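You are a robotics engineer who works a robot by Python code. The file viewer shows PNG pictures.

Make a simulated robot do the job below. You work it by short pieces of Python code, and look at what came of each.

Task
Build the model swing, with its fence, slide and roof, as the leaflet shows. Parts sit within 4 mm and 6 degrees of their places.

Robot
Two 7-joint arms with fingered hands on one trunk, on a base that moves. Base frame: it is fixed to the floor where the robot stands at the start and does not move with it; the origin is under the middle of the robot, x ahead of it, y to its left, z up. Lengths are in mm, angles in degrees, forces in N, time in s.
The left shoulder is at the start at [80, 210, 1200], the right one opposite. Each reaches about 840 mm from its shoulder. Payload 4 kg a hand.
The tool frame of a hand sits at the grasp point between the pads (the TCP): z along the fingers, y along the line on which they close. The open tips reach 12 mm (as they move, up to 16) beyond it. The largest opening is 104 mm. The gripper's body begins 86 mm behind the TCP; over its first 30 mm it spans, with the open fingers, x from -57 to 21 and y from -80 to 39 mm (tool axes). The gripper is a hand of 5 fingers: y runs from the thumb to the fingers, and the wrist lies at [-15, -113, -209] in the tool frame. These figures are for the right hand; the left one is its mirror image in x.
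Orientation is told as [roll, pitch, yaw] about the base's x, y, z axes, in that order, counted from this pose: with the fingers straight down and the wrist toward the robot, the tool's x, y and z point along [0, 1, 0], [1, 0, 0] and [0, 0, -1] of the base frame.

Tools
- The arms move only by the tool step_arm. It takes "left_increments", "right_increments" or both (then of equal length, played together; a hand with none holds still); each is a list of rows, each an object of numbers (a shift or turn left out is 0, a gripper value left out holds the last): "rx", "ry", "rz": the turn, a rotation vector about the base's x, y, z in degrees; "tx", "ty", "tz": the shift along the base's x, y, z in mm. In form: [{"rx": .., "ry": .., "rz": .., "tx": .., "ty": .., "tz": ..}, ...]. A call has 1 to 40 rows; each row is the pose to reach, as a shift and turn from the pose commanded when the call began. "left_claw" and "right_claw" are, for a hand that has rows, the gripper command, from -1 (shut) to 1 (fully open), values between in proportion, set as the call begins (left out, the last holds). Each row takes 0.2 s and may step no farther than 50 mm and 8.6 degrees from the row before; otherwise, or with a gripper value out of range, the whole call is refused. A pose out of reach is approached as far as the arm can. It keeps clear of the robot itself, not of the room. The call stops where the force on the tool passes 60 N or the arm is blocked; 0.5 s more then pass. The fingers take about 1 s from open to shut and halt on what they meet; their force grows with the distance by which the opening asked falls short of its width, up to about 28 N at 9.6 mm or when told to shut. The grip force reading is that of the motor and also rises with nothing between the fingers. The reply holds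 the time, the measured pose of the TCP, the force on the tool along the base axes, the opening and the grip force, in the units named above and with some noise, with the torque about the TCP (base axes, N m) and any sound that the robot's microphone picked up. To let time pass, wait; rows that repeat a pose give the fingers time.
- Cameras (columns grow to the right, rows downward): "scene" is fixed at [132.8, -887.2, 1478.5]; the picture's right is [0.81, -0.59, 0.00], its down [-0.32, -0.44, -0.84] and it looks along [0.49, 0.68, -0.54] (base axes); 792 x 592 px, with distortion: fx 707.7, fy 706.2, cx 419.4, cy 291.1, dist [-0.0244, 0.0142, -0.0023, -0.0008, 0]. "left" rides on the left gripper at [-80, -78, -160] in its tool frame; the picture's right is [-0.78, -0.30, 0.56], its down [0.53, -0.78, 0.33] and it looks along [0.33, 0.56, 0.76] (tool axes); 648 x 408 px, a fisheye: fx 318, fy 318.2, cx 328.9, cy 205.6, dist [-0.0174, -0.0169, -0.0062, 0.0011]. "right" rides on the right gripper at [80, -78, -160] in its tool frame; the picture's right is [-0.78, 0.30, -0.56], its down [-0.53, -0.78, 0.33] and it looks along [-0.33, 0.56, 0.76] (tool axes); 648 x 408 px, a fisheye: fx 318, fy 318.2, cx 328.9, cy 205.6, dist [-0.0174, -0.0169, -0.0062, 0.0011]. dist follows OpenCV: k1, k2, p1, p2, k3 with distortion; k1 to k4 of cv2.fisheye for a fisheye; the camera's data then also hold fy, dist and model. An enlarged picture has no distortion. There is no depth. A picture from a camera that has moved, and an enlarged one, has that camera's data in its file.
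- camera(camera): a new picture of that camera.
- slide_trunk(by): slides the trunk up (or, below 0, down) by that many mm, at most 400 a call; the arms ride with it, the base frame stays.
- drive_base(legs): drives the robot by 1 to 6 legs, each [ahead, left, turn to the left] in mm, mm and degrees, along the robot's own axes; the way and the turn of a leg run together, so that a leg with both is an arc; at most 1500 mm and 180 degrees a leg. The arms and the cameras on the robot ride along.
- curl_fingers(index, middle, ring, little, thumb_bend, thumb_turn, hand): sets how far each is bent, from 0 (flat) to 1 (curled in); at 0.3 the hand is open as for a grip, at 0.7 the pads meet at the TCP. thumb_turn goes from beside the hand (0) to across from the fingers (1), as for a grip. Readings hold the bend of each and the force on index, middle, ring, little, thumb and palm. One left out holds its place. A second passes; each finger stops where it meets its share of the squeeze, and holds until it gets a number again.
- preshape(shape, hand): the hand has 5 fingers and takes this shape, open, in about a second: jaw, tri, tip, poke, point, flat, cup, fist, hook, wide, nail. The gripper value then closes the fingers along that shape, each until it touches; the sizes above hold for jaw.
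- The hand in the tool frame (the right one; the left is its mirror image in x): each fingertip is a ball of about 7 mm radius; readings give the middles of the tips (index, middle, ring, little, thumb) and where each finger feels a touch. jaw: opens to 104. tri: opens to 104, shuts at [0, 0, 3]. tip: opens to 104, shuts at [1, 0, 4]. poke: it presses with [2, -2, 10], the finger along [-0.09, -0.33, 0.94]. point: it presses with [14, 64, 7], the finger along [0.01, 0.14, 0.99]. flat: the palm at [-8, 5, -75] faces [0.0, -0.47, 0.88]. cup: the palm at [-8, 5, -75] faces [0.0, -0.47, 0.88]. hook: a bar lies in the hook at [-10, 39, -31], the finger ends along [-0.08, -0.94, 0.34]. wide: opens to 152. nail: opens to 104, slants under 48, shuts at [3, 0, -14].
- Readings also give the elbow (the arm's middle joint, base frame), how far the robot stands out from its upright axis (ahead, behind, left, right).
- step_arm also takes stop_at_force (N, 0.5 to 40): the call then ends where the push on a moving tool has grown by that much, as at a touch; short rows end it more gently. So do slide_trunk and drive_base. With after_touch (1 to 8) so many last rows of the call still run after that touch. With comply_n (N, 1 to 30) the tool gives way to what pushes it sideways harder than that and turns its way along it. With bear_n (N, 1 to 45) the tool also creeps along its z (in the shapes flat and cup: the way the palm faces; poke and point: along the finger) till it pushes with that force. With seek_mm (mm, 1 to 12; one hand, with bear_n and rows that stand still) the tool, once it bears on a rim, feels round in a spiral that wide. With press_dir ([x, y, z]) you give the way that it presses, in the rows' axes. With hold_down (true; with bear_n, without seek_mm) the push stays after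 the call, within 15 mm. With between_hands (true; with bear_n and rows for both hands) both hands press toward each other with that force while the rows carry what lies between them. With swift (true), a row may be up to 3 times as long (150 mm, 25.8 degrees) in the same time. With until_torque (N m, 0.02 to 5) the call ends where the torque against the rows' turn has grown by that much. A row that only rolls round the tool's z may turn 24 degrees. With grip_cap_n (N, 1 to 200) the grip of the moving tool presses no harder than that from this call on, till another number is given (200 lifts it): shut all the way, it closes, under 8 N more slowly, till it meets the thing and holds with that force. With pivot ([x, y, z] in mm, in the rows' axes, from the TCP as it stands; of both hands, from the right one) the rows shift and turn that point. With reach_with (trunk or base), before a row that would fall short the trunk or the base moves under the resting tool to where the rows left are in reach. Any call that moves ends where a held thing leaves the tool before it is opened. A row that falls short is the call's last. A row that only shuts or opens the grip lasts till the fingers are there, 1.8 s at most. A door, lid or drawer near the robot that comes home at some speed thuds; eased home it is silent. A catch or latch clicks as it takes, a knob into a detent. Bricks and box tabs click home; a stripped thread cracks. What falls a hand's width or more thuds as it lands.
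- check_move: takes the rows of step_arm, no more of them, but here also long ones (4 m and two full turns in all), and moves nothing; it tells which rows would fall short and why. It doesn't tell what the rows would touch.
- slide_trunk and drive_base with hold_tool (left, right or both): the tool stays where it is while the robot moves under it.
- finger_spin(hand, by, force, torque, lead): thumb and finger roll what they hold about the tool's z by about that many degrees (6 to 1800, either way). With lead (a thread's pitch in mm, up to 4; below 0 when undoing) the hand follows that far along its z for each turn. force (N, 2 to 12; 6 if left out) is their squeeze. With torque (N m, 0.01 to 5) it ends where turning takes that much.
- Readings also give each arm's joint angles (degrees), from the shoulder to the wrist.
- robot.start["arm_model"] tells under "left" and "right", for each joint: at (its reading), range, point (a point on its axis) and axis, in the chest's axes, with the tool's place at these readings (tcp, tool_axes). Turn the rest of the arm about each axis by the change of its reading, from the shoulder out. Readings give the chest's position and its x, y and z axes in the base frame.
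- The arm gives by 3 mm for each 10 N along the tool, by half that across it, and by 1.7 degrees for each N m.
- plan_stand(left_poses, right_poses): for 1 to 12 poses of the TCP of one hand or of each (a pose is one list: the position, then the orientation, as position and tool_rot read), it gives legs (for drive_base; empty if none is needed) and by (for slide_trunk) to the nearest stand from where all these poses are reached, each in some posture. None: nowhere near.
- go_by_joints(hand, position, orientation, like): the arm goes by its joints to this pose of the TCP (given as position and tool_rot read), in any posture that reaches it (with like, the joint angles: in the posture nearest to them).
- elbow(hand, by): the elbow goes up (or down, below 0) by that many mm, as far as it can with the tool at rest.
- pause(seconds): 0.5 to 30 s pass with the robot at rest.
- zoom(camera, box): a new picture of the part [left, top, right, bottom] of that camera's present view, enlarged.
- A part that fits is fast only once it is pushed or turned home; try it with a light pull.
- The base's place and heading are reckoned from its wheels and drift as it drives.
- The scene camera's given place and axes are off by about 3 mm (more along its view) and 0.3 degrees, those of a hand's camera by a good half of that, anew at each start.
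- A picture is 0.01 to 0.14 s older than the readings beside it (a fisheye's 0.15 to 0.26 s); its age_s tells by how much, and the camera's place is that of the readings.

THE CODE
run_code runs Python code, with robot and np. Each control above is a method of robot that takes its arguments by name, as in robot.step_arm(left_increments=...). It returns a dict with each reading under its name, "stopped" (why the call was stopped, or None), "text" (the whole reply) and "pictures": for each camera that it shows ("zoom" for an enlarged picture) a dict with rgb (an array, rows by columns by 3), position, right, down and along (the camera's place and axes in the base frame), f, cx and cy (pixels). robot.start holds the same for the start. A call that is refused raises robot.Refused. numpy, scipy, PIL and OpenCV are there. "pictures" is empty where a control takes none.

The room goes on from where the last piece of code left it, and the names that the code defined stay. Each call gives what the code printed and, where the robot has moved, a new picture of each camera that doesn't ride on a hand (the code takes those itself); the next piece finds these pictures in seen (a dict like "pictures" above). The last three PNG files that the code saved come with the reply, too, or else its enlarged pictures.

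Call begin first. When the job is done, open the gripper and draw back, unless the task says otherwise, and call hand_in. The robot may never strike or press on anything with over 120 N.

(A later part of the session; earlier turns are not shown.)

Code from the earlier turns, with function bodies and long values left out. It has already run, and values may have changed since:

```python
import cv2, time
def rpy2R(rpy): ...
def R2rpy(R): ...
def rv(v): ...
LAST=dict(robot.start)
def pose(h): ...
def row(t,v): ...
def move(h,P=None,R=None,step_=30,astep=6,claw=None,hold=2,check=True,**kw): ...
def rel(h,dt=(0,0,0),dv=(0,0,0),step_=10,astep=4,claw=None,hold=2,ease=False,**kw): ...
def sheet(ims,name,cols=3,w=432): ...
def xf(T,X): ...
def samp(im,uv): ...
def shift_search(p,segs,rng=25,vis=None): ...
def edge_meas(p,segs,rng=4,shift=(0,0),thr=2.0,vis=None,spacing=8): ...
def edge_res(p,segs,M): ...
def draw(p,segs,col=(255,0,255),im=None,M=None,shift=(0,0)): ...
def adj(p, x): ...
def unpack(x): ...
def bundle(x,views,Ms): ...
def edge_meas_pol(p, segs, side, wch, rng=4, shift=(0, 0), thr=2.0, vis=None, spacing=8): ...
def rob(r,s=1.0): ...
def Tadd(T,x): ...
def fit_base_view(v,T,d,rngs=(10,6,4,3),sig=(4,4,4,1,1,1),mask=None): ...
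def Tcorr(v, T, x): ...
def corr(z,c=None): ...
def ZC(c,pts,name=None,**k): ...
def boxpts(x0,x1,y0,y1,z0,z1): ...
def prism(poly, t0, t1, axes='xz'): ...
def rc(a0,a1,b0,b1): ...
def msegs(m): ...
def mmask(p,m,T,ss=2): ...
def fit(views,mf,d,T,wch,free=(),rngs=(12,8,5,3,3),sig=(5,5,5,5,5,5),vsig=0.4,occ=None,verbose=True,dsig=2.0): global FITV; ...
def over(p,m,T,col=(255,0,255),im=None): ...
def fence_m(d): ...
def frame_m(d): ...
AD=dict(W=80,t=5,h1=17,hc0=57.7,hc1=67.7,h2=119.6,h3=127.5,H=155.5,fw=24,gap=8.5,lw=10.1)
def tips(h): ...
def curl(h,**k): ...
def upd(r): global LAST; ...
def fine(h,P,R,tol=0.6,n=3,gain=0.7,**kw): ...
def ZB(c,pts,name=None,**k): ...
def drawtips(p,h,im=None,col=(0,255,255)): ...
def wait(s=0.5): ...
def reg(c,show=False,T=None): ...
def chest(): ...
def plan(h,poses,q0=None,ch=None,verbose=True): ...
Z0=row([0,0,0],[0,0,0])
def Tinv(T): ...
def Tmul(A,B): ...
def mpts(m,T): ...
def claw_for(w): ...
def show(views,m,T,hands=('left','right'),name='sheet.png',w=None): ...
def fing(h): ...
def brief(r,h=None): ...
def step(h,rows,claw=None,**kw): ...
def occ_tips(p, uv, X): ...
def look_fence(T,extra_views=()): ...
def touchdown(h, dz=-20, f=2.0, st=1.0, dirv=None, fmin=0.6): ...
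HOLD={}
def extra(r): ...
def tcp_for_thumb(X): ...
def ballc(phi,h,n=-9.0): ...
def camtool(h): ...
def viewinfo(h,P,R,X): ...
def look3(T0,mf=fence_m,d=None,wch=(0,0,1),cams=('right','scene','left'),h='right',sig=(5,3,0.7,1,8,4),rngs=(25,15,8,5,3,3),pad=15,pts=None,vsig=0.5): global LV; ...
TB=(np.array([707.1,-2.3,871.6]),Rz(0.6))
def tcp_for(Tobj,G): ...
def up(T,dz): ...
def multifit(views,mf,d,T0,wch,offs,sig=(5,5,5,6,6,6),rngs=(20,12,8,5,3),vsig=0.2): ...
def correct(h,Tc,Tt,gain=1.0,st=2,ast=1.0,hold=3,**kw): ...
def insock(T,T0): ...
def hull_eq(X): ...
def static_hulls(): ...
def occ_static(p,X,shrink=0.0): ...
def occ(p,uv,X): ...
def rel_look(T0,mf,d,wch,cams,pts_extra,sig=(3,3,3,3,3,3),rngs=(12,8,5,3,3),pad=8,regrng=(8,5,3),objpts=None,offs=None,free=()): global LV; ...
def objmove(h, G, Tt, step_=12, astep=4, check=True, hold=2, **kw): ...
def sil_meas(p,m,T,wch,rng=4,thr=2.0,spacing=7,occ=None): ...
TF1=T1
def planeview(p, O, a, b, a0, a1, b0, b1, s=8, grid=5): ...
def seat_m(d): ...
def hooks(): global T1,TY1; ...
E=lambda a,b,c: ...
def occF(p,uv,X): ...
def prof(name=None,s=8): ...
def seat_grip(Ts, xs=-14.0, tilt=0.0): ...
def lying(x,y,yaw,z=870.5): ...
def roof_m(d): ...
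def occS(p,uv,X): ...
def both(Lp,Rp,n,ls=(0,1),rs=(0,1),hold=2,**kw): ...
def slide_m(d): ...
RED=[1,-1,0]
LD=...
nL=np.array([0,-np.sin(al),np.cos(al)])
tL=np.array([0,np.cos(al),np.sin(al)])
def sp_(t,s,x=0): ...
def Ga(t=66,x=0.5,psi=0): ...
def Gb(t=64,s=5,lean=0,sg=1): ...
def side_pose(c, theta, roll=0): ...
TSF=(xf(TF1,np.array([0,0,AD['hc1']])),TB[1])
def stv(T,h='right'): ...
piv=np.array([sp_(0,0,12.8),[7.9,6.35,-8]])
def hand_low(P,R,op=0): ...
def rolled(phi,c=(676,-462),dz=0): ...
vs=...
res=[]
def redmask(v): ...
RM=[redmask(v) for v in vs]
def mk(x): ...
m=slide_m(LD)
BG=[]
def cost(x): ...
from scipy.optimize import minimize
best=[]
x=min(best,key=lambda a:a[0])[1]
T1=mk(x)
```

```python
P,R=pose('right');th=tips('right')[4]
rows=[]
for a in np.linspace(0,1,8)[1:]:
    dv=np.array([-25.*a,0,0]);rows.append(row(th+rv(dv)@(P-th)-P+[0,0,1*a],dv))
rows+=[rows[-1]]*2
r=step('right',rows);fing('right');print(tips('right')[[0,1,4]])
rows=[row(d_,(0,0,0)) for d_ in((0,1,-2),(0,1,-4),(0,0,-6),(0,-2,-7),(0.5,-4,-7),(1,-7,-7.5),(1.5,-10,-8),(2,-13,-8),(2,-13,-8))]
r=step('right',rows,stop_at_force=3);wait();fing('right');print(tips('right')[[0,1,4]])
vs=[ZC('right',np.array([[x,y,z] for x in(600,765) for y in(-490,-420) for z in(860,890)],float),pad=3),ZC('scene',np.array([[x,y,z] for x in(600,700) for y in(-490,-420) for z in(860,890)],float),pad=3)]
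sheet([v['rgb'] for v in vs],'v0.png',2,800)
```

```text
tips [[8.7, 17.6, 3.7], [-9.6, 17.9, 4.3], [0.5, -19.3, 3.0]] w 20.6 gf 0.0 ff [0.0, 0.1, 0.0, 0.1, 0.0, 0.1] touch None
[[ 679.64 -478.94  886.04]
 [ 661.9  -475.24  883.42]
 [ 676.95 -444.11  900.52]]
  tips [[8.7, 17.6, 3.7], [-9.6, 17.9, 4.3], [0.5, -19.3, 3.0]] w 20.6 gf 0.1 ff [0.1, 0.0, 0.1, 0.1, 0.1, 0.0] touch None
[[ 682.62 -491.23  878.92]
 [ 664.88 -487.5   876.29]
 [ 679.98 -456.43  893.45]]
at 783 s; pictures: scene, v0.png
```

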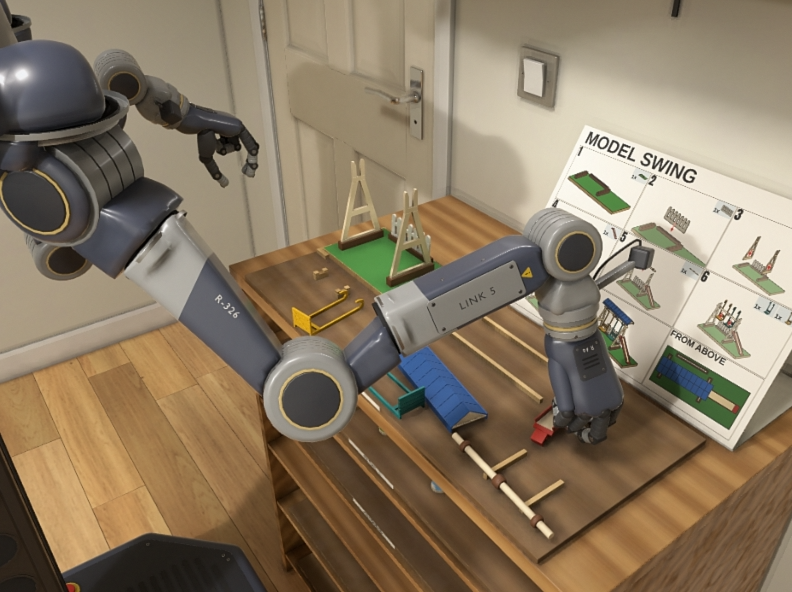

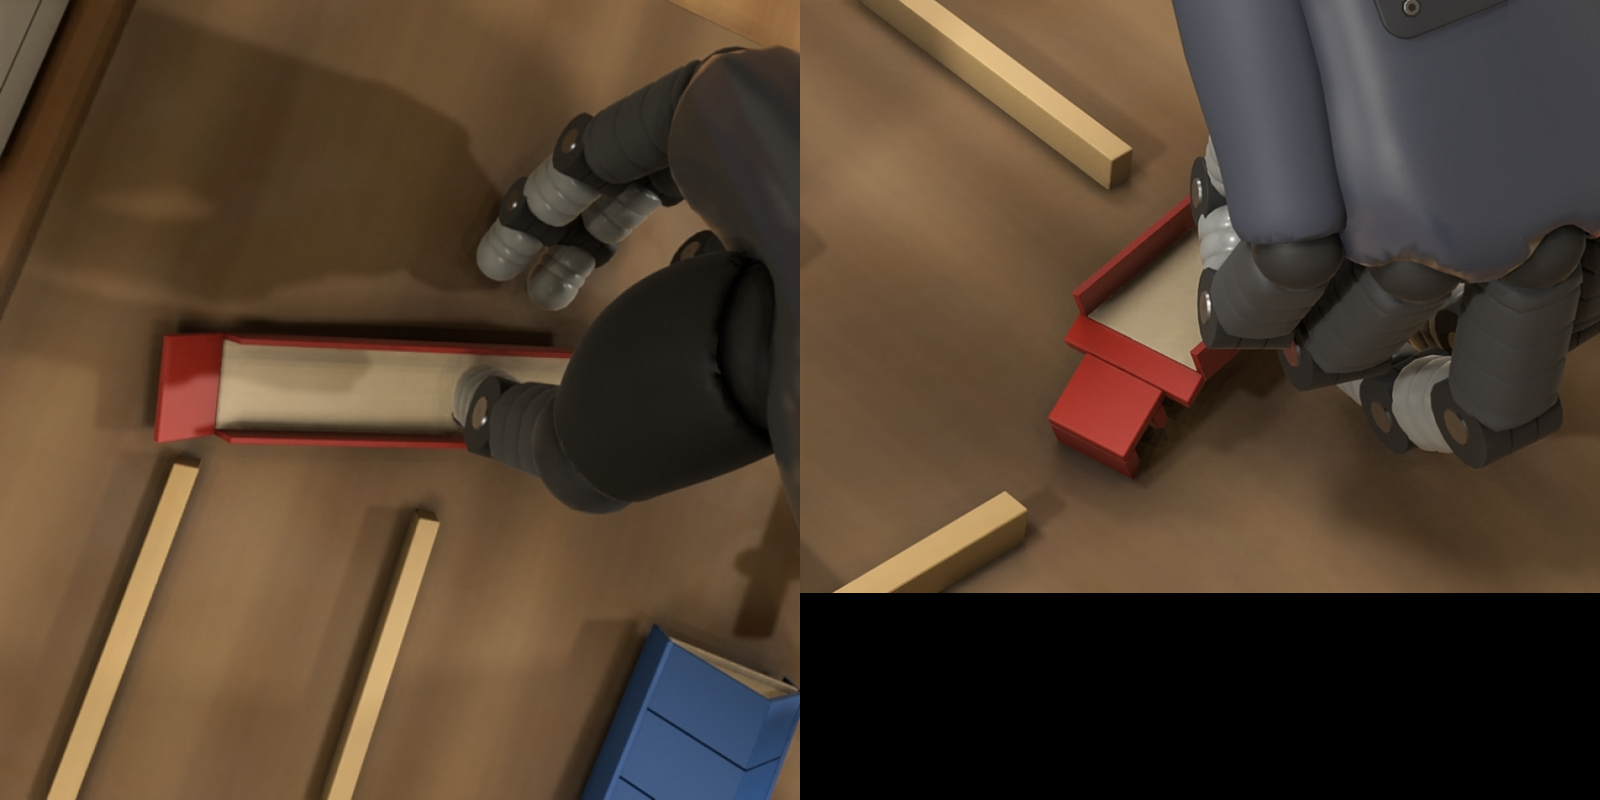

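```python
rel('right',(0,0,40),step_=10)
move('right',np.array([660,-500,965.]),rpy2R([0,-8,-20]),step_=25,claw=claw_for(42));wait();wait()
sp=np.array([[x,y,z] for x in(600,765) for y in(-490,-420) for z in(860,890)],float)
vs=[ZC(c,sp,pad=3) for c in('right','scene')]
res=[]
for yaw in(8,13):
    for cy in(-452,-458):
        T,_=fit(vs,slide_m,LD,mk([90,yaw,672,cy,0,0]),RED,rngs=(25,12,5,3),sig=(6,6,1,3,1,6),vsig=0.4,occ=occ,verbose=False)
        sg=xf(T,msegs(m));res.append((sum(np.exp(-0.5*edge_res(v,sg,sil_meas(v,m,T,RED,3,occ=occ))**2).sum() for v in FITV),T))
res.sort(key=lambda a:-a[0]);print([round(a[0]) for a in res]);TS=res[0][1]
print(TS[0],(TS[1]@nL).round(2),(TS[1]@tL).round(2),xf(TS,piv)[:,2]-861,xf(TS,sp_(64,5)))
sheet([over(v,m,TS) for v in vs],'v0.png',2,800)
print(chest())
for lean in(0,8):
  G=Gb(lean=lean);p=tcp_for(TS,G);print(lean,p[0],R2rpy(p[1]),R2rpy(tcp_for(TSF,G)[1]))
  for dch in((0,0,0),(0,0,-80),(0,-120,0)):
    print(dch);plan('right',[(p[0]+[0,0,50],rpy2R([0,0,40])),(p[0]+[0,0,30],p[1]),p],ch=chest()+np.array(dch))
```

```text
pose error [ 0.1 -2.4  0.2] [-0.14 -0.38 -0.2 ]
[233, 233, 233, 233]
[ 619.93 -469.55  871.65] [0.15 0.03 0.99] [-0.95 -0.26  0.15] [0.3  0.66] [ 679.14 -453.61  875.79]
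[ 148.1   -1.6 1219.3]
0 [ 679.8  -453.46  880.24] [  8.65  -0.35 105.09] [36.39  0.    0.6 ]
(0, 0, 0)
right [ 680. -453.  930.] err 0.0 path 0.0 q [ 61.  59. -44.  58.  70. -86. -61.] margin 29.0 elbow [ 334. -434. 1052.] wrist [ 603. -538. 1139.]
right [ 680. -453.  910.] err 24.2 path 24.2 q [  34.   80.  -51.    2.   71. -108. -133.] margin 0.0 elbow [ 460. -386. 1158.] wrist [ 721. -532. 1128.]
right [ 680. -453.  880.] err 27.4 path 27.4 q [  34.   78.  -52.    2.   71. -104. -134.] margin 0.0 elbow [ 458. -385. 1145.] wrist [ 717. -530. 1101.]
(0, 0, -80)
right [ 680. -453.  930.] err 0.0 path 0.0 q [ 60.  66. -40.  60.  72. -94. -54.] margin 21.0 elbow [ 350. -447. 1004.] wrist [ 603. -538. 1139.]
right [ 680. -453.  910.] err 19.9 path 19.9 q [  34.   88.  -97.    2.  119. -115. -130.] margin 0.0 elbow [ 462. -394. 1135.] wrist [ 727. -536. 1124.]
right [ 680. -453.  880.] err 20.8 path 20.8 q [  34.   86.  -97.    2.  118. -112. -131.] margin 0.0 elbow [ 462. -394. 1121.] wrist [ 726. -536. 1095.]
(0, -120, 0)
right [ 680. -453.  930.] err 0.0 path 0.0 q [ 59.  50. -51.  79.  65. -83. -41.] margin 32.0 elbow [ 327. -528. 1019.] wrist [ 603. -538. 1139.]
right [ 680. -453.  910.] err 0.0 path 0.0 q [  31.   73.  -54.   20.   81. -110. -113.] margin 5.0 elbow [ 461. -490. 1123.] wrist [ 754. -552. 1114.]
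right [ 680. -453.  880.] err 0.0 path 0.0 q [  29.   72.  -54.   14.   80. -107. -117.] margin 8.0 elbow [ 465. -480. 1118.] wrist [ 754. -552. 1084.]
8 [ 680.39 -453.3   880.1 ] [ 16.65  -0.35 105.09] [44.39  0.    0.6 ]
(0, 0, 0)
right [ 680. -453.  930.] err 0.0 path 0.0 q [ 61.  59. -44.  57.  70. -86. -61.] margin 29.0 elbow [ 335. -434. 1052.] wrist [ 603. -538. 1139.]
right [ 680. -453.  910.] err 37.1 path 37.1 q [  32.   80.  -53.    2.   69. -109. -128.] margin 0.0 elbow [ 466. -379. 1159.] wrist [ 732. -516. 1129.]
right [ 680. -453.  880.] err 40.2 path 40.2 q [  32.   78.  -54.    2.   69. -105. -129.] margin 0.0 elbow [ 463. -378. 1146.] wrist [ 728. -514. 1102.]
(0, 0, -80)
right [ 680. -453.  930.] err 0.0 path 0.0 q [ 59.  66. -40.  60.  72. -94. -54.] margin 21.0 elbow [ 350. -447. 1004.] wrist [ 603. -538. 1139.]
right [ 680. -453.  910.] err 33.0 path 33.0 q [  32.   89. -147.    2.  164. -115. -126.] margin 0.0 elbow [ 474. -377. 1153.] wrist [ 737. -520. 1123.]
right [ 680. -453.  880.] err 33.7 path 33.7 q [  32.   86. -147.    2.  164. -113. -128.] margin 0.0 elbow [ 475. -377. 1139.] wrist [ 736. -519. 1095.]
(0, -120, 0)
right [ 680. -453.  930.] err 0.0 path 0.0 q [ 59.  50. -51.  79.  65. -83. -41.] margin 32.0 elbow [ 328. -528. 1019.] wrist [ 603. -538. 1139.]
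right [ 680. -453.  910.] err 5.4 path 5.4 q [  22.   79.  -55.    2.   78. -112. -117.] margin 0.0 elbow [ 490. -454. 1150.] wrist [ 774. -542. 1109.]
right [ 680. -453.  880.] err 9.2 path 9.2 q [  22.   76.  -55.    2.   77. -108. -119.] margin 0.0 elbow [ 486. -453. 1137.] wrist [ 769. -540. 1082.]
at 790 s; pictures: scene, v0.png
```

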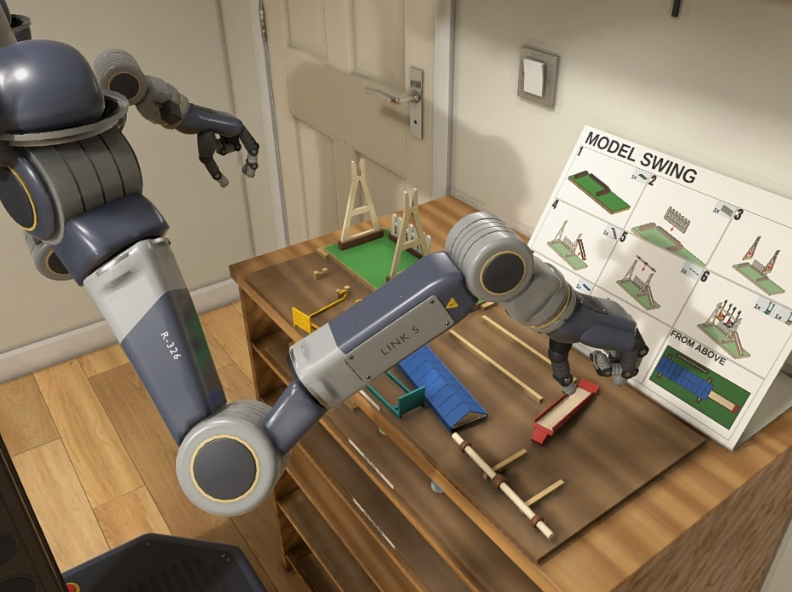

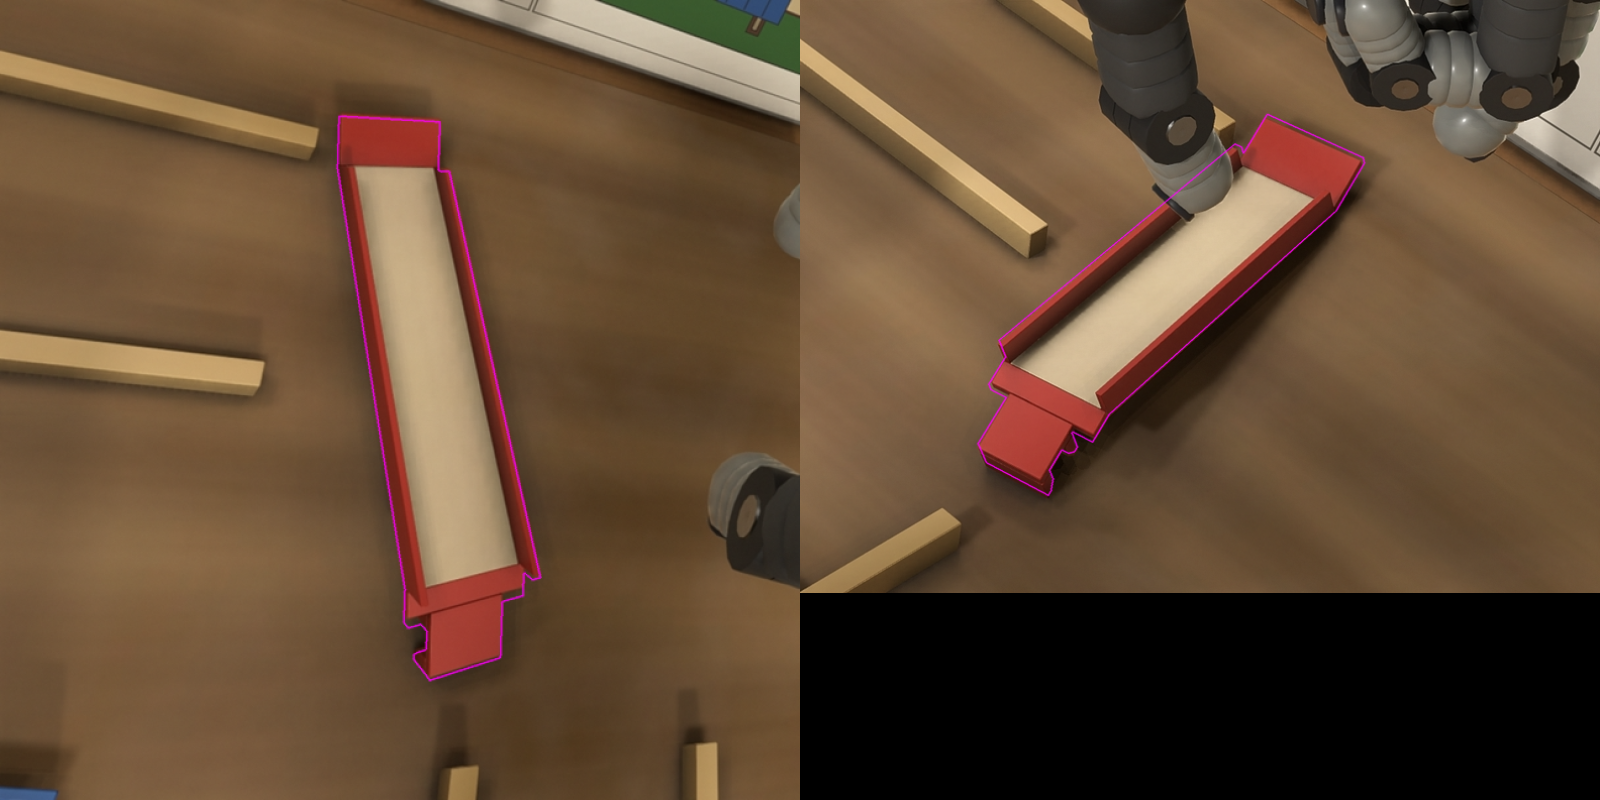

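```python
def back_pose(c,head):
    T,_=rolled(90,c=c);o=np.array([c[0],c[1],870.]);Rr=E(0,0,head);return (o+Rr@(T[0]-o),Rr@T[1])
G=Gb(t=70,sg=-1,lean=6);p=tcp_for(TS,G);print(p[0],R2rpy(p[1]))
Tn=back_pose((660,-480),-35);p2=tcp_for(Tn,G);print(R2rpy(p2[1]))
q=plan('right',[(p[0]+[0,0,30],p[1]),p,(p2[0]+[0,0,20],p2[1]),p2])
G2_=Gb(t=62,lean=-6);p3=tcp_for(Tn,G2_);print(R2rpy(p3[1]))
plan('right',[(p3[0]+[0,0,40],rpy2R([0,0,0])),(p3[0]+[0,0,30],p3[1]),p3])
Ph=p[0]+p[1][:,2]*-22
move('right',Ph+[0,0,25],p[1],step_=25,claw=claw_for(35),grip_cap_n=200);move('right',Ph,p[1],step_=8);fine('right',Ph,p[1]);wait();fing('right')
T1=look3(TS,slide_m,LD,wch=RED,cams=('right','scene'),h='right',sig=(2,2,1,.5,.5,2),rngs=(8,5,3,3),pad=15);stv(T1)
```

```text
[ 673.62 -455.13  881.19] [ -2.65   0.35 -74.91]
[  -2.47   -0.   -125.  ]
right [ 674. -455.  911.] err 0.0 path 0.0 q [  45.   47.  -45.   76.   -4. -100.   66.] margin 15.0 elbow [ 363. -367. 1004.] wrist [ 639. -348. 1122.]
right [ 674. -455.  881.] err 0.0 path 0.0 q [ 45.  44. -46.  74.  -5. -96.  67.] margin 19.0 elbow [ 355. -361.  995.] wrist [ 639. -348. 1092.]
right [ 658. -478.  901.] err 0.0 path 0.0 q [  31.   57.  -30.   47.  -10. -115.  104.] margin 0.0 elbow [ 427. -344. 1043.] wrist [ 718. -382. 1110.]
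right [ 658. -478.  881.] err 0.0 path 0.0 q [  31.   56.  -30.   45.  -10. -112.  105.] margin 3.0 elbow [ 425. -340. 1037.] wrist [ 718. -382. 1090.]
[ 2.47  0.   55.  ]
right [ 664. -483.  920.] err 0.0 path 0.0 q [ 69.  48. -46.  77.  47. -76. -19.] margin 38.0 elbow [ 288. -414. 1008.] wrist [ 550. -498. 1129.]
right [ 664. -483.  910.] err 0.0 path 0.0 q [ 57.  65. -42.  37.  75. -94. -84.] margin 21.0 elbow [ 361. -439. 1081.] wrist [ 619. -590. 1118.]
right [ 664. -483.  880.] err 0.0 path 0.0 q [ 56.  63. -43.  34.  74. -91. -88.] margin 24.0 elbow [ 362. -434. 1074.] wrist [ 619. -590. 1088.]
  at [ 676.  -455.4  905.2] [ -2.7  -0.1 -74.9] err [ 1.36 -0.41  2.03]
  tips [[7.9, 24.8, 4.0], [-9.0, 25.1, 4.0], [0.7, -25.0, 3.4]] w 35.9 gf 0.0 ff [0.0, 0.0, 0.1, 0.0, 0.0, 0.1] touch None
pos [ 619.53 -469.8   871.81] rpy [-27.85  -0.42 105.08] {}
  n,res [(85, 0.3), (89, 0.46)] vs [[-0.2, -0.3, -0.3], [0.2, 0.3, 0.2]]
  tips local [[-25.4, -72.0, -5.0], [-25.7, -57.5, 3.6], [24.4, -65.9, -1.2]]
  tips t,s,x [[63.1, 30.4, -25.4], [79.9, 28.7, -25.7], [70.3, 29.8, 24.4]]
at 798 s; pictures: scene, sheet.png
```

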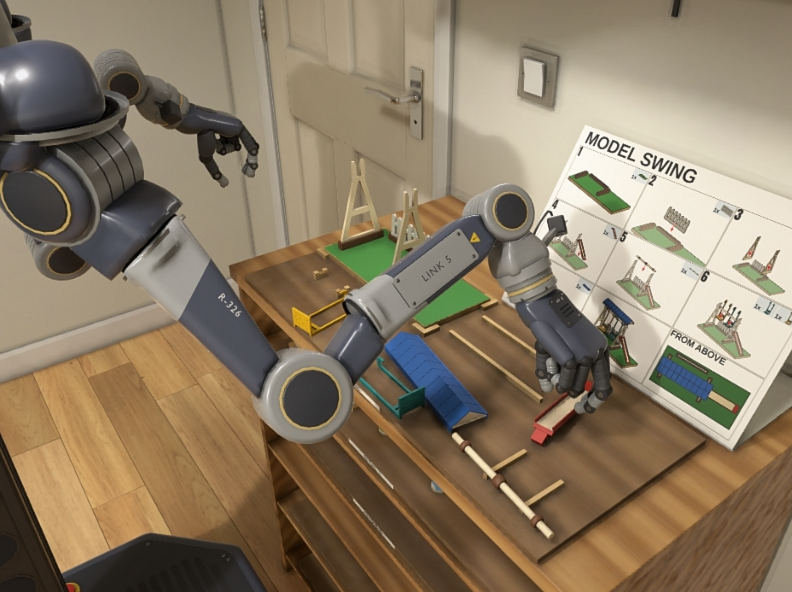

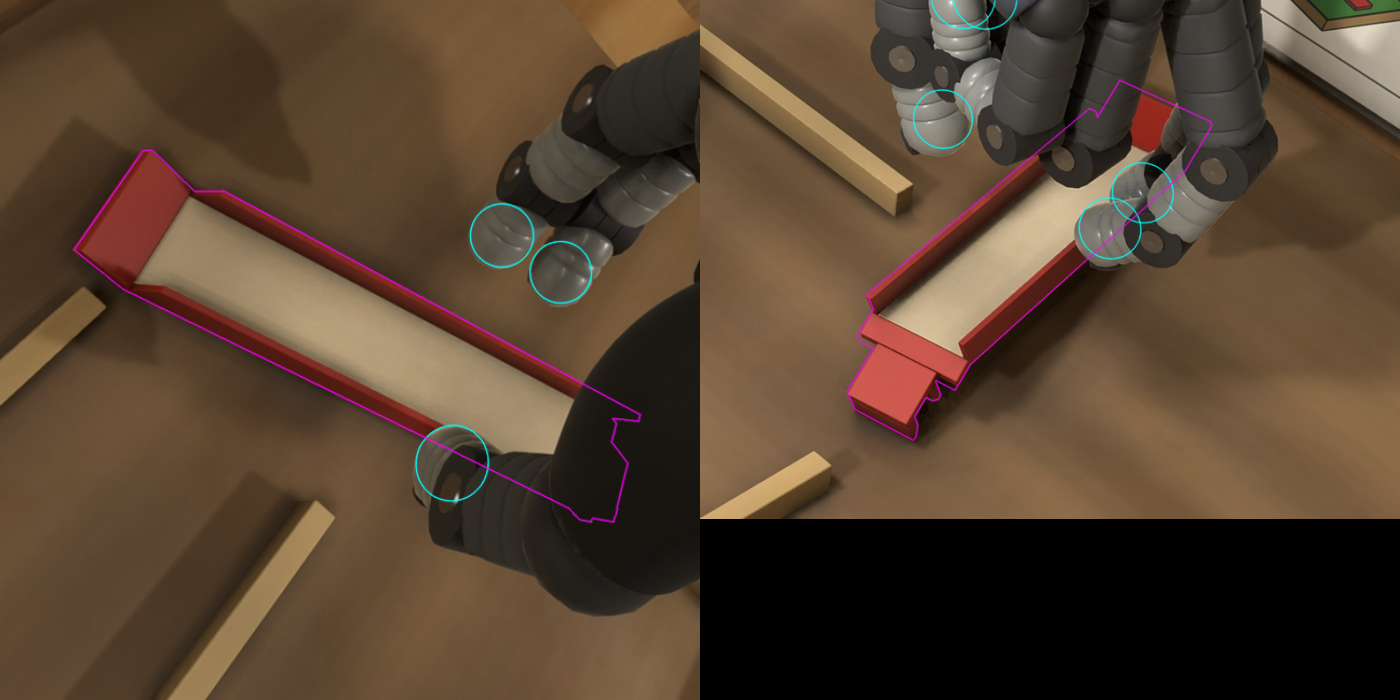

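```python
TS=T1;P,R=pose('right');Pt=P-(TS[1]@nL)*24.8+TS[1][:,0]*0.5
move('right',Pt,R,step_=4,stop_at_force=3);fine('right',Pt,R,n=1);wait();stv(TS)
r=step('right',[Z0]*8,claw=-1,grip_cap_n=4);print(r['stopped']);wait();fing('right');print(LAST['right_mean force'])
T1=look3(TS,slide_m,LD,wch=RED,cams=('right','scene'),h='right',sig=(3,3,3,5,5,5),rngs=(20,12,8,5,3,3),pad=15);stv(T1);print((T1[1]@nL).round(2),(T1[1]@tL).round(2))
```

```text
at [ 671.7 -456.   878.7] [ -2.7  -0.1 -74.9] err [-0.57 -0.3  -1.98]
  tips t,s,x [[63.4, 3.6, -25.0], [80.2, 1.8, -25.3], [70.6, 3.0, 24.8]]
None
  tips [[8.5, 17.5, 3.5], [-8.6, 17.1, 4.2], [1.3, -21.0, 2.2]] w 23.6 gf 3.8 ff [2.2, 1.7, 0.0, 0.0, 4.0, 0.0] touch [[9.3, 11.7, 4.1], [-8.7, 11.5, 4.9], None, None, [0.8, -15.0, 3.1]]
[-0.13, 0.15, 0.19]
pos [ 619.69 -468.59  872.19] rpy [-27.93  -1.3  105.61] {}
  n,res [(84, 0.21), (63, 0.57)] vs [[-0.4, -0.0, -0.3], [0.4, 0.0, 0.3]]
  tips local [[-19.4, -56.0, -26.1], [-18.9, -41.0, -18.0], [19.2, -50.4, -22.3]]
  tips t,s,x [[63.4, 3.9, -19.4], [80.3, 1.5, -18.9], [70.2, 3.6, 19.2]]
[0.15 0.02 0.99] [-0.95 -0.27  0.15]
at 804 s; pictures: scene, sheet.png
```

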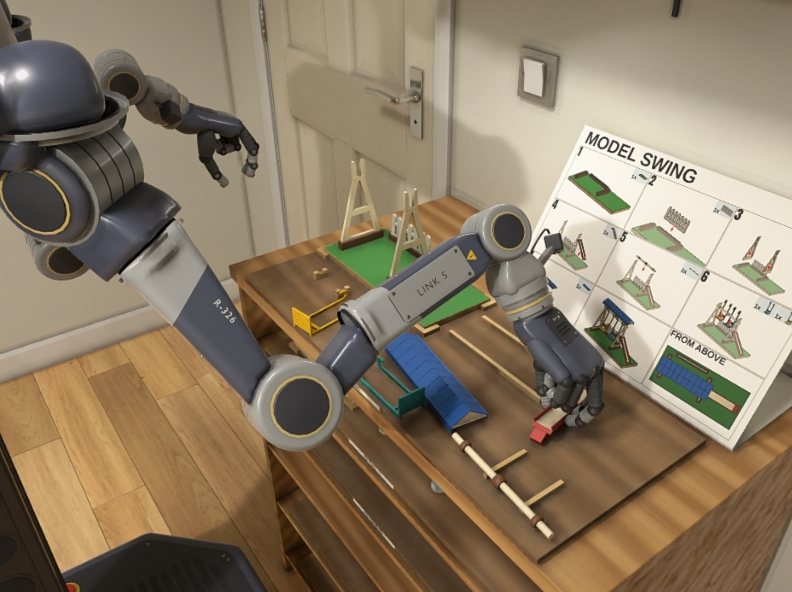

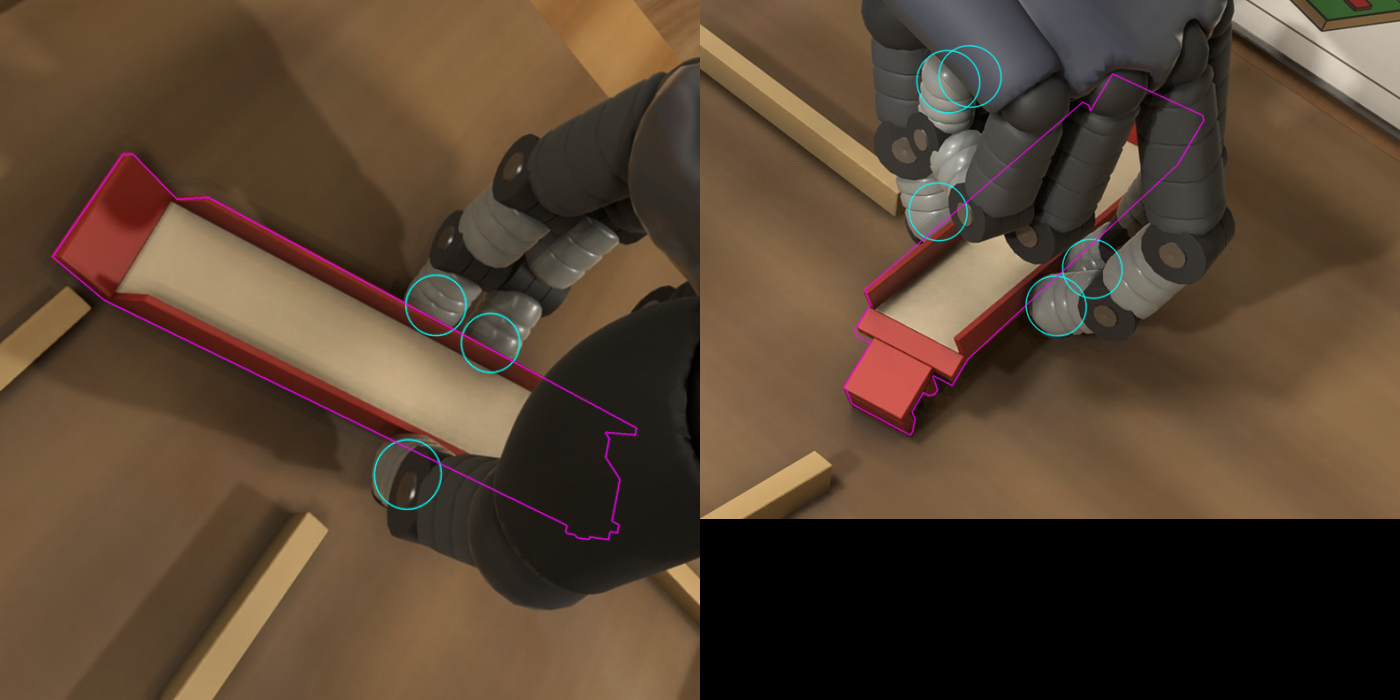

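```python
HOLD['right']=True;G=Tmul(Tinv(pose('right')),T1)
rel('right',(0,-3,6),step_=3)
Tn=back_pose((661,-478),-28)
objmove('right',G,up(Tn,5),step_=10,astep=5);wait();fing('right')
T1=look3(Tmul(pose('right'),G),slide_m,LD,wch=RED,cams=('right','scene'),h='right',sig=(3,3,3,5,5,5),rngs=(20,12,8,5,3,3),pad=15);stv(T1)
hz=xf(T1,np.array([sp_(0,0,12.8),sp_(0,0,-12.8),[7.9,6.35,-8],[-7.9,6.35,-8]]))[:,2]-861;print(hz)
rel('right',(0,0,-min(max(hz.min(),2),7)),step_=1.5,hold=3);wait();print(LAST['right_mean force'])
step('right',[Z0]*5,claw=claw_for(38));HOLD['right']=False
rel('right',(0,0,22),step_=6);wait()
TS=look3(Tn,slide_m,LD,wch=RED,cams=('right','scene'),h='right',sig=(3,3,1,2,2,5),rngs=(20,12,8,5,3,3),pad=15)
print(TS[0],(TS[1]@nL).round(2),(TS[1]@tL).round(2))
```

```text
tips [[9.0, 16.7, 4.2], [-8.6, 17.1, 4.2], [0.6, -20.2, 2.5]] w 23.4 gf 4.0 ff [2.2, 1.5, 0.0, 0.1, 3.7, 0.1] touch [[8.3, 12.0, 3.8], [-9.3, 12.0, 3.3], None, None, [1.3, -14.3, 3.2]]
pos [ 607.73 -451.41  876.22] rpy [-27.47   2.19  61.21] {}
  n,res [(83, 0.84), (129, 0.31)] vs [[0.0, -0.1, -0.4], [0.0, 0.1, 0.4]]
  tips local [[-16.3, -56.7, -27.2], [-16.8, -41.5, -18.3], [20.5, -50.5, -20.8]]
  tips t,s,x [[62.2, 3.4, -16.3], [79.7, 1.6, -16.8], [71.1, 4.9, 20.5]]
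[3.75 4.72 4.9  5.51]
[0.42, -0.04, -0.18]
pos [ 607.44 -450.87  871.74] rpy [-27.72   0.39  61.23] {}
  n,res [(87, 0.58), (140, 0.29)] vs [[0.2, 0.1, -0.4], [-0.1, -0.1, 0.3]]
  tips local [[-26.9, -67.4, -8.2], [-26.8, -50.7, 2.3], [25.5, -59.3, -3.2]]
[ 607.44 -450.87  871.74] [ 0.14 -0.07  0.99] [-0.87  0.48  0.15]
at 815 s; pictures: scene, sheet.png
```

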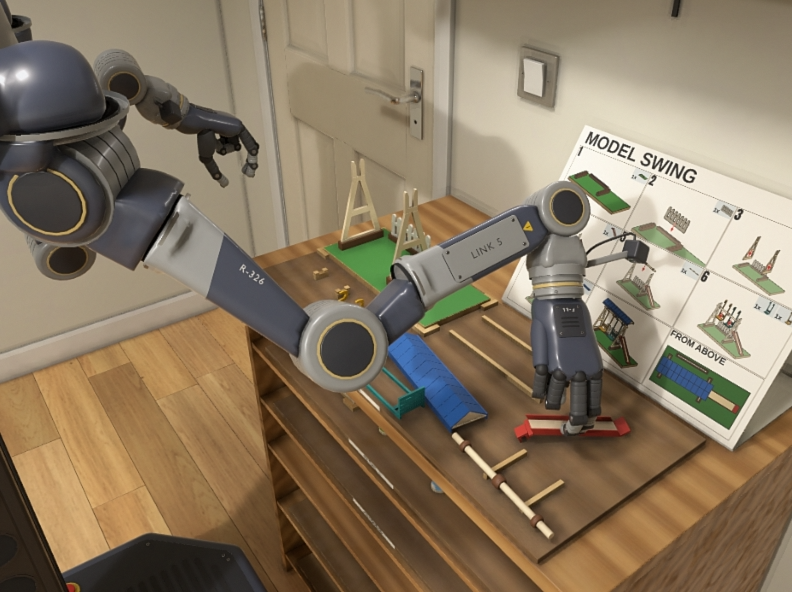

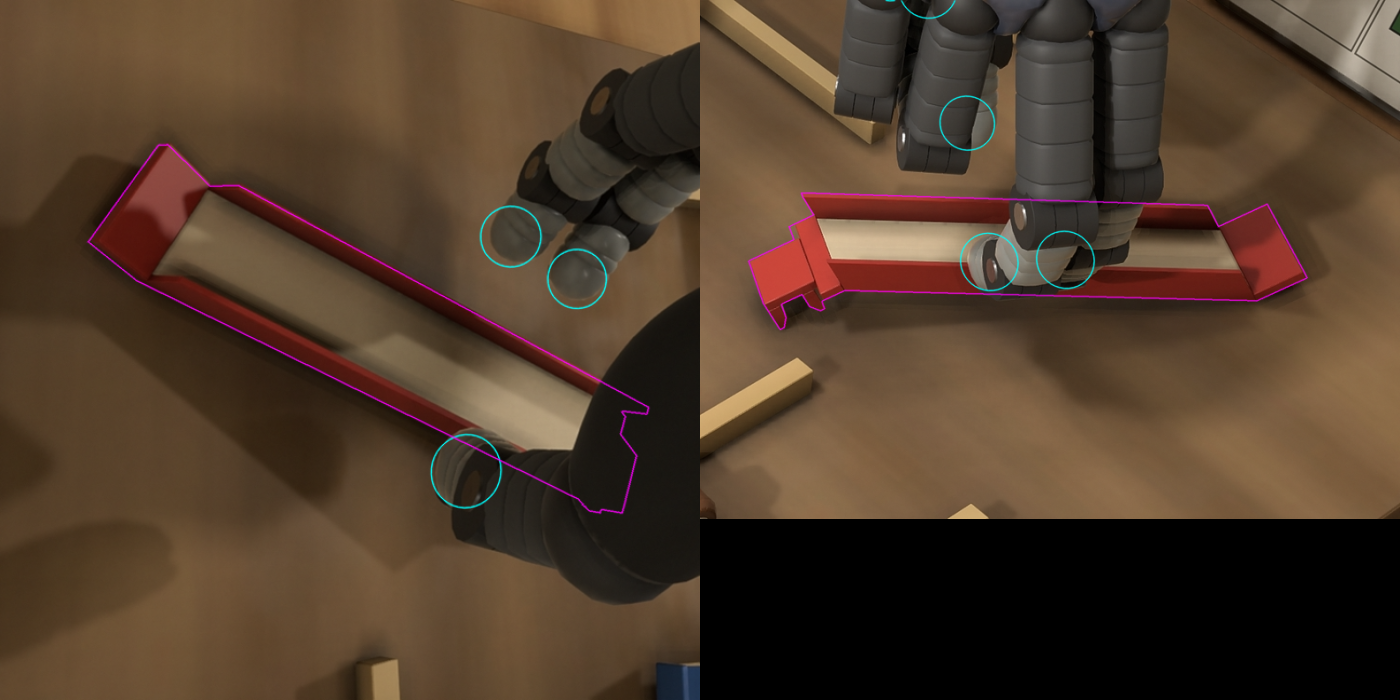

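```python
GS=Gb(t=63,lean=-4);p=tcp_for(TS,GS);print(p[0],R2rpy(p[1]))
pf=tcp_for(up(TSF,10),GS);print(pf[0],R2rpy(pf[1]),viewinfo('right',*pf,TSF[0]))
PL=np.array([575,10,935.]);RL=rpy2R([-15,-40,-10]);print(viewinfo('left',PL,RL,TSF[0]));plan('left',[(np.array([550,100,980.]),rpy2R([-10,-30,0])),(PL,RL)])
rel('right',(0,0,45),step_=15)
move('right',np.array([660,-478,950.]),rpy2R([0,0,-30]),step_=25,astep=7,claw=claw_for(36))
Ph=p[0]-p[1][:,2]*22
move('right',Ph+[0,0,30],p[1],step_=25,astep=7);move('right',Ph,p[1],step_=6);fine('right',Ph,p[1]);wait();fing('right')
T1=look3(TS,slide_m,LD,wch=RED,cams=('right','scene'),h='right',sig=(2,2,1,.5,.5,2),rngs=(8,5,3,3),pad=15);stv(T1)
```

```text
[ 662.39 -480.98  880.2 ] [ 4.67  0.39 61.23]
[ 709.16 -136.58  928.52] [32.39  0.    0.6 ] (array([ 631., -156., 1106.]), np.float64(199.0), np.float64(232.0), np.float64(225.0))
(array([ 399.,    5., 1019.]), np.float64(330.0), np.float64(383.0), np.float64(166.0))
left [550. 100. 980.] err 0.0 path 0.0 q [ 33. -30. -44. 137.  -8. -46.  -5.] margin 10.0 elbow [ 81. 132. 967.] wrist [ 350.  151. 1099.]
left [575.  10. 935.] err 0.0 path 0.0 q [ 17. -25. -36. 119.   9. -22. -12.] margin 28.0 elbow [ 89. 179. 953.] wrist [ 376.  115. 1014.]
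  pose error [ 0.1 -2.7  0.4] [-0.07  0.27  0.  ]
  at [ 663.4 -482.2  901.5] [ 4.6  0.6 61.3] err [-0.63 -0.49 -0.63]
  tips [[8.9, 24.8, 4.4], [-9.0, 25.2, 3.8], [0.2, -25.9, 3.0]] w 36.1 gf 0.0 ff [0.0, 0.1, 0.0, 0.0, 0.1, 0.1] touch None
pos [ 608.08 -450.06  871.63] rpy [-27.64   0.15  61.29] {}
  n,res [(77, 0.36), (164, 0.21)] vs [[-0.2, -0.6, -0.5], [0.1, 0.5, 0.5]]
  tips local [[23.2, -60.5, -2.4], [23.6, -75.9, -11.5], [-27.5, -68.8, -5.5]]
  tips t,s,x [[73.9, 25.6, 23.2], [56.1, 27.5, 23.6], [65.4, 28.0, -27.5]]
at 830 s; pictures: scene, sheet.png
```

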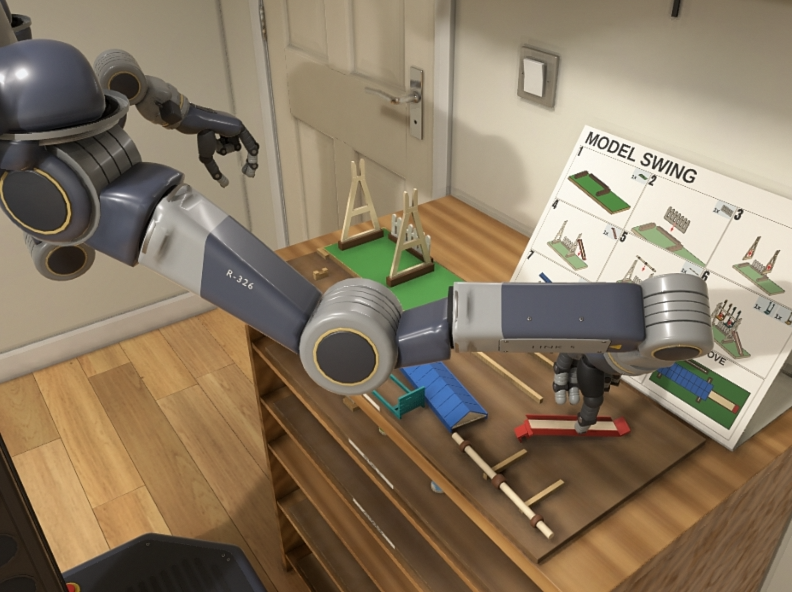

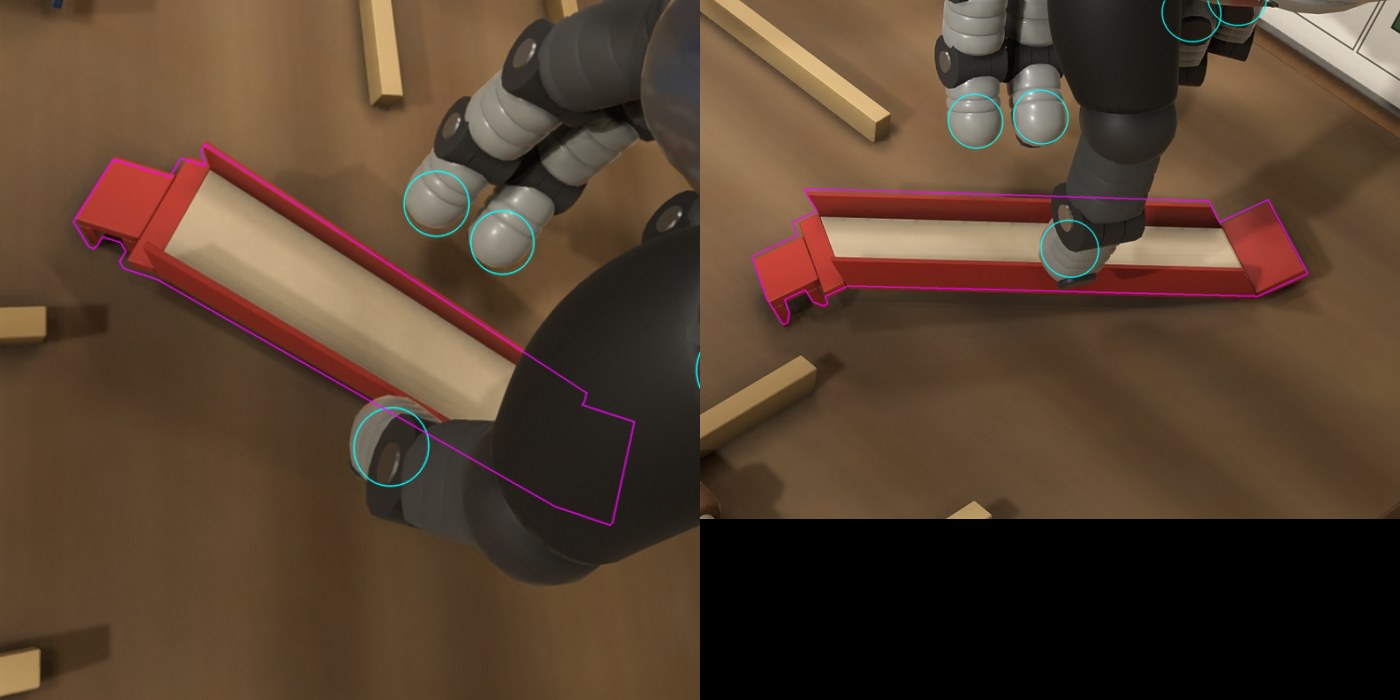

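```python
TS=T1
PL=np.array([605,10,935.]);move('left',np.array([560,110,975.]),rpy2R([-10,-30,0]),step_=30);move('left',PL,RL,step_=20)
P,R=pose('right');Pt=P-(TS[1]@nL)*21.8+TS[1][:,0]*2
move('right',Pt+[0,0,1.5],R,step_=4,stop_at_force=3);wait();fine('right',Pt,R,n=1);wait();stv(TS)
r=step('right',[Z0]*8,claw=-1,grip_cap_n=4);print(r['stopped']);wait();fing('right');print(LAST['right_mean force'])
T1=look3(TS,slide_m,LD,wch=RED,cams=('right','scene'),h='right',sig=(3,3,3,5,5,5),rngs=(20,12,8,5,3,3),pad=15);stv(T1);print((T1[1]@nL).round(2),(T1[1]@tL).round(2))
```

```text
at [ 662.3 -477.7  880.2] [ 4.6  0.6 61.3] err [0.87 1.3  0.45]
  tips t,s,x [[73.7, 4.1, 26.5], [55.9, 6.0, 26.9], [65.2, 6.5, -24.1]]
None
  tips [[9.2, 17.2, 3.8], [-7.8, 17.6, 3.9], [0.3, -20.0, 3.1]] w 22.1 gf 4.1 ff [2.0, 1.9, 0.0, 0.0, 3.9, 0.0] touch [[8.7, 12.1, 3.8], [-8.6, 12.0, 4.5], None, None, [0.2, -13.5, 3.6]]
[-0.23, 0.25, -0.02]
pos [ 608.35 -449.29  871.48] rpy [-27.56   0.09  61.24] {}
  n,res [(73, 0.32), (150, 0.17)] vs [[-0.0, -0.9, -0.6], [0.0, 0.9, 0.6]]
  tips local [[18.2, -48.2, -18.9], [18.6, -62.5, -28.1], [-19.0, -56.3, -22.8]]
  tips t,s,x [[74.0, 5.0, 18.2], [57.0, 6.2, 18.6], [65.2, 6.7, -19.0]]
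[ 0.14 -0.07  0.99] [-0.87  0.48  0.15]
at 843 s; pictures: scene, sheet.png
```

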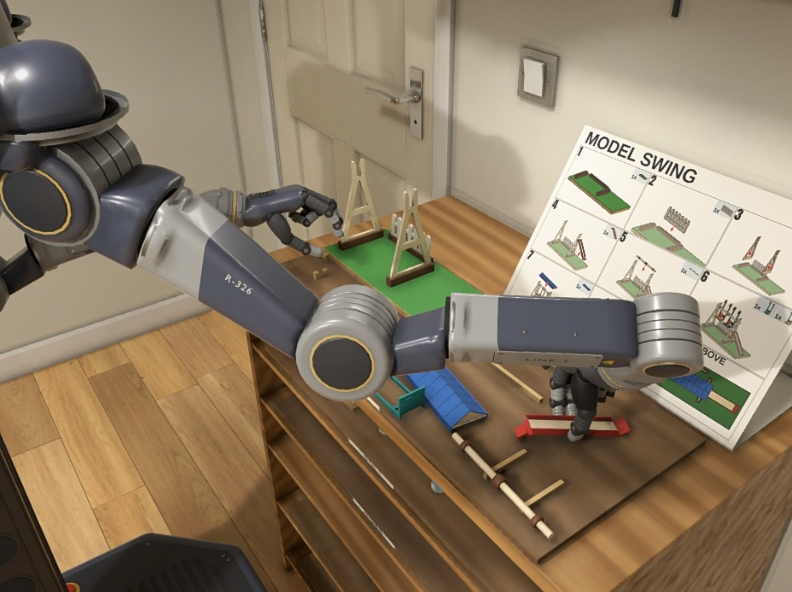

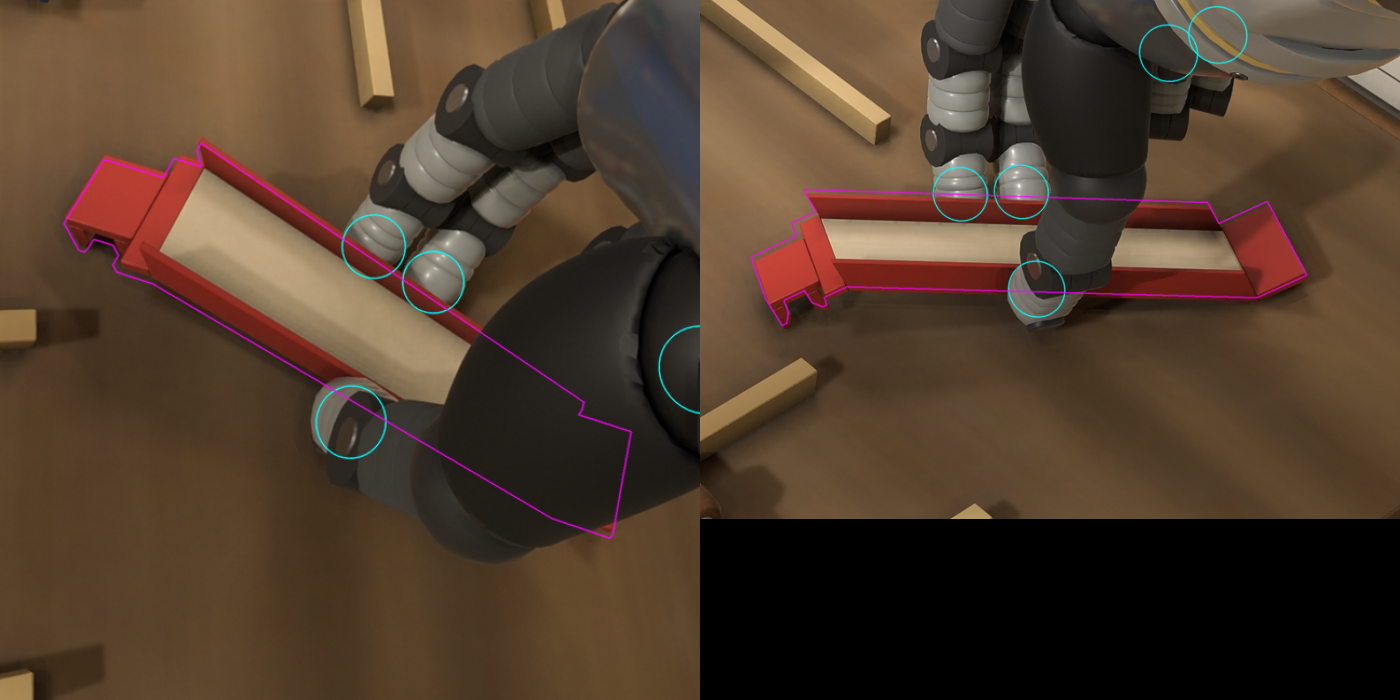

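```python
HOLD['right']=True;GS=Tmul(Tinv(pose('right')),T1)
rel('right',(0,0,35),step_=8,hold=0);fing('right')
def off(T,x=0,y=0,z=0): return (T[0]+TB[1]@np.array([x,y,z],float),T[1])
p=tcp_for(off(TSF,-10,-150,20),GS);move('right',*p,step_=22,astep=6,hold=0)
p=tcp_for(off(TSF,0,-22,10.5),GS);move('right',*p,step_=20);wait();fing('right')
def look_hook(T0,cams=('right','left'),Tf=None):
    Tf=Tf or TF1;m=slide_m(LD);out=[]
    for c in cams:
        v=ZC(c,np.r_[xf(T0,np.array([[x,y,z] for x in(-13,13) for y,z in((7,3),(-55,-35),(-14,12))],float)),xf(Tf,np.array([[-35,0,40],[35,0,40],[0,0,125.]]))],pad=6)
        K=cv2.dilate(mmask(v,m,T0,1),np.ones((15,15),np.uint8))
        def oc(p,uv,X): return occ(p,uv,X)|(K[np.clip(uv[:,1].astype(int),0,K.shape[0]-1),np.clip(uv[:,0].astype(int),0,K.shape[1]-1)]>0)
        Tv,_=fit([v],frame_m,AD,Tf,(0,0,1),rngs=(10,6,3,3),sig=(1.5,1.5,1.5,.15,.15,.15),vsig=0.01,occ=oc,verbose=False)
        A=Tmul(Tf,Tinv(Tv));print('  ',c,'frame off',(xf(Tv,np.array([0,0,68.]))-xf(Tf,np.array([0,0,68.]))).round(1))
        q=dict(v);q['position']=xf(A,v['position'])
        for k in('right','down','along'):q[k]=A[1]@v[k]
        out.append(q)
    T1,_=fit(out,slide_m,LD,T0,RED,rngs=(15,10,6,3,3),sig=(3,3,3,3,3,3),vsig=0.2,occ=occ)
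    sheet([over(v,m,T1,im=over(v,frame_m(AD),Tf)) for v in out],'sheet.png',len(out),800 if len(out)<3 else 620);insock(T1,TSF);return T1
T1=look_hook(Tmul(pose('right'),GS));stv(T1)
```

```text
tips [[9.2, 17.2, 3.8], [-7.8, 17.6, 3.9], [0.3, -20.0, 3.1]] w 22.1 gf 4.1 ff [2.1, 1.9, 0.1, 0.0, 4.0, 0.0] touch [[9.3, 12.2, 4.3], [-7.9, 12.3, 3.4], None, None, [-0.6, -14.1, 3.3]]
  tips [[9.0, 17.4, 3.5], [-8.9, 17.0, 3.3], [0.0, -20.6, 3.1]] w 21.8 gf 4.0 ff [2.0, 2.2, 0.1, 0.0, 4.2, 0.0] touch [[9.0, 10.9, 4.3], [-8.0, 11.3, 3.0], None, None, [-0.9, -15.0, 2.4]]
   right frame off [0.4 0.9 1.7]
   left frame off [-0.5 -1.6 -0.1]
pos [709.32 -97.34 947.54] rpy [-2.96 -0.79 -0.84] {}
  n,res [(85, 0.41), (137, 0.44)] vs [[-0.1, -0.1, -0.2], [0.1, 0.1, 0.2]]
  in target frame [  0.57 -20.18   7.36] [-2.97 -0.75 -1.46]
  tips t,s,x [[75.0, 6.1, 18.1], [57.1, 6.7, 17.9], [65.5, 8.1, -19.8]]
at 851 s; pictures: scene, sheet.png
```

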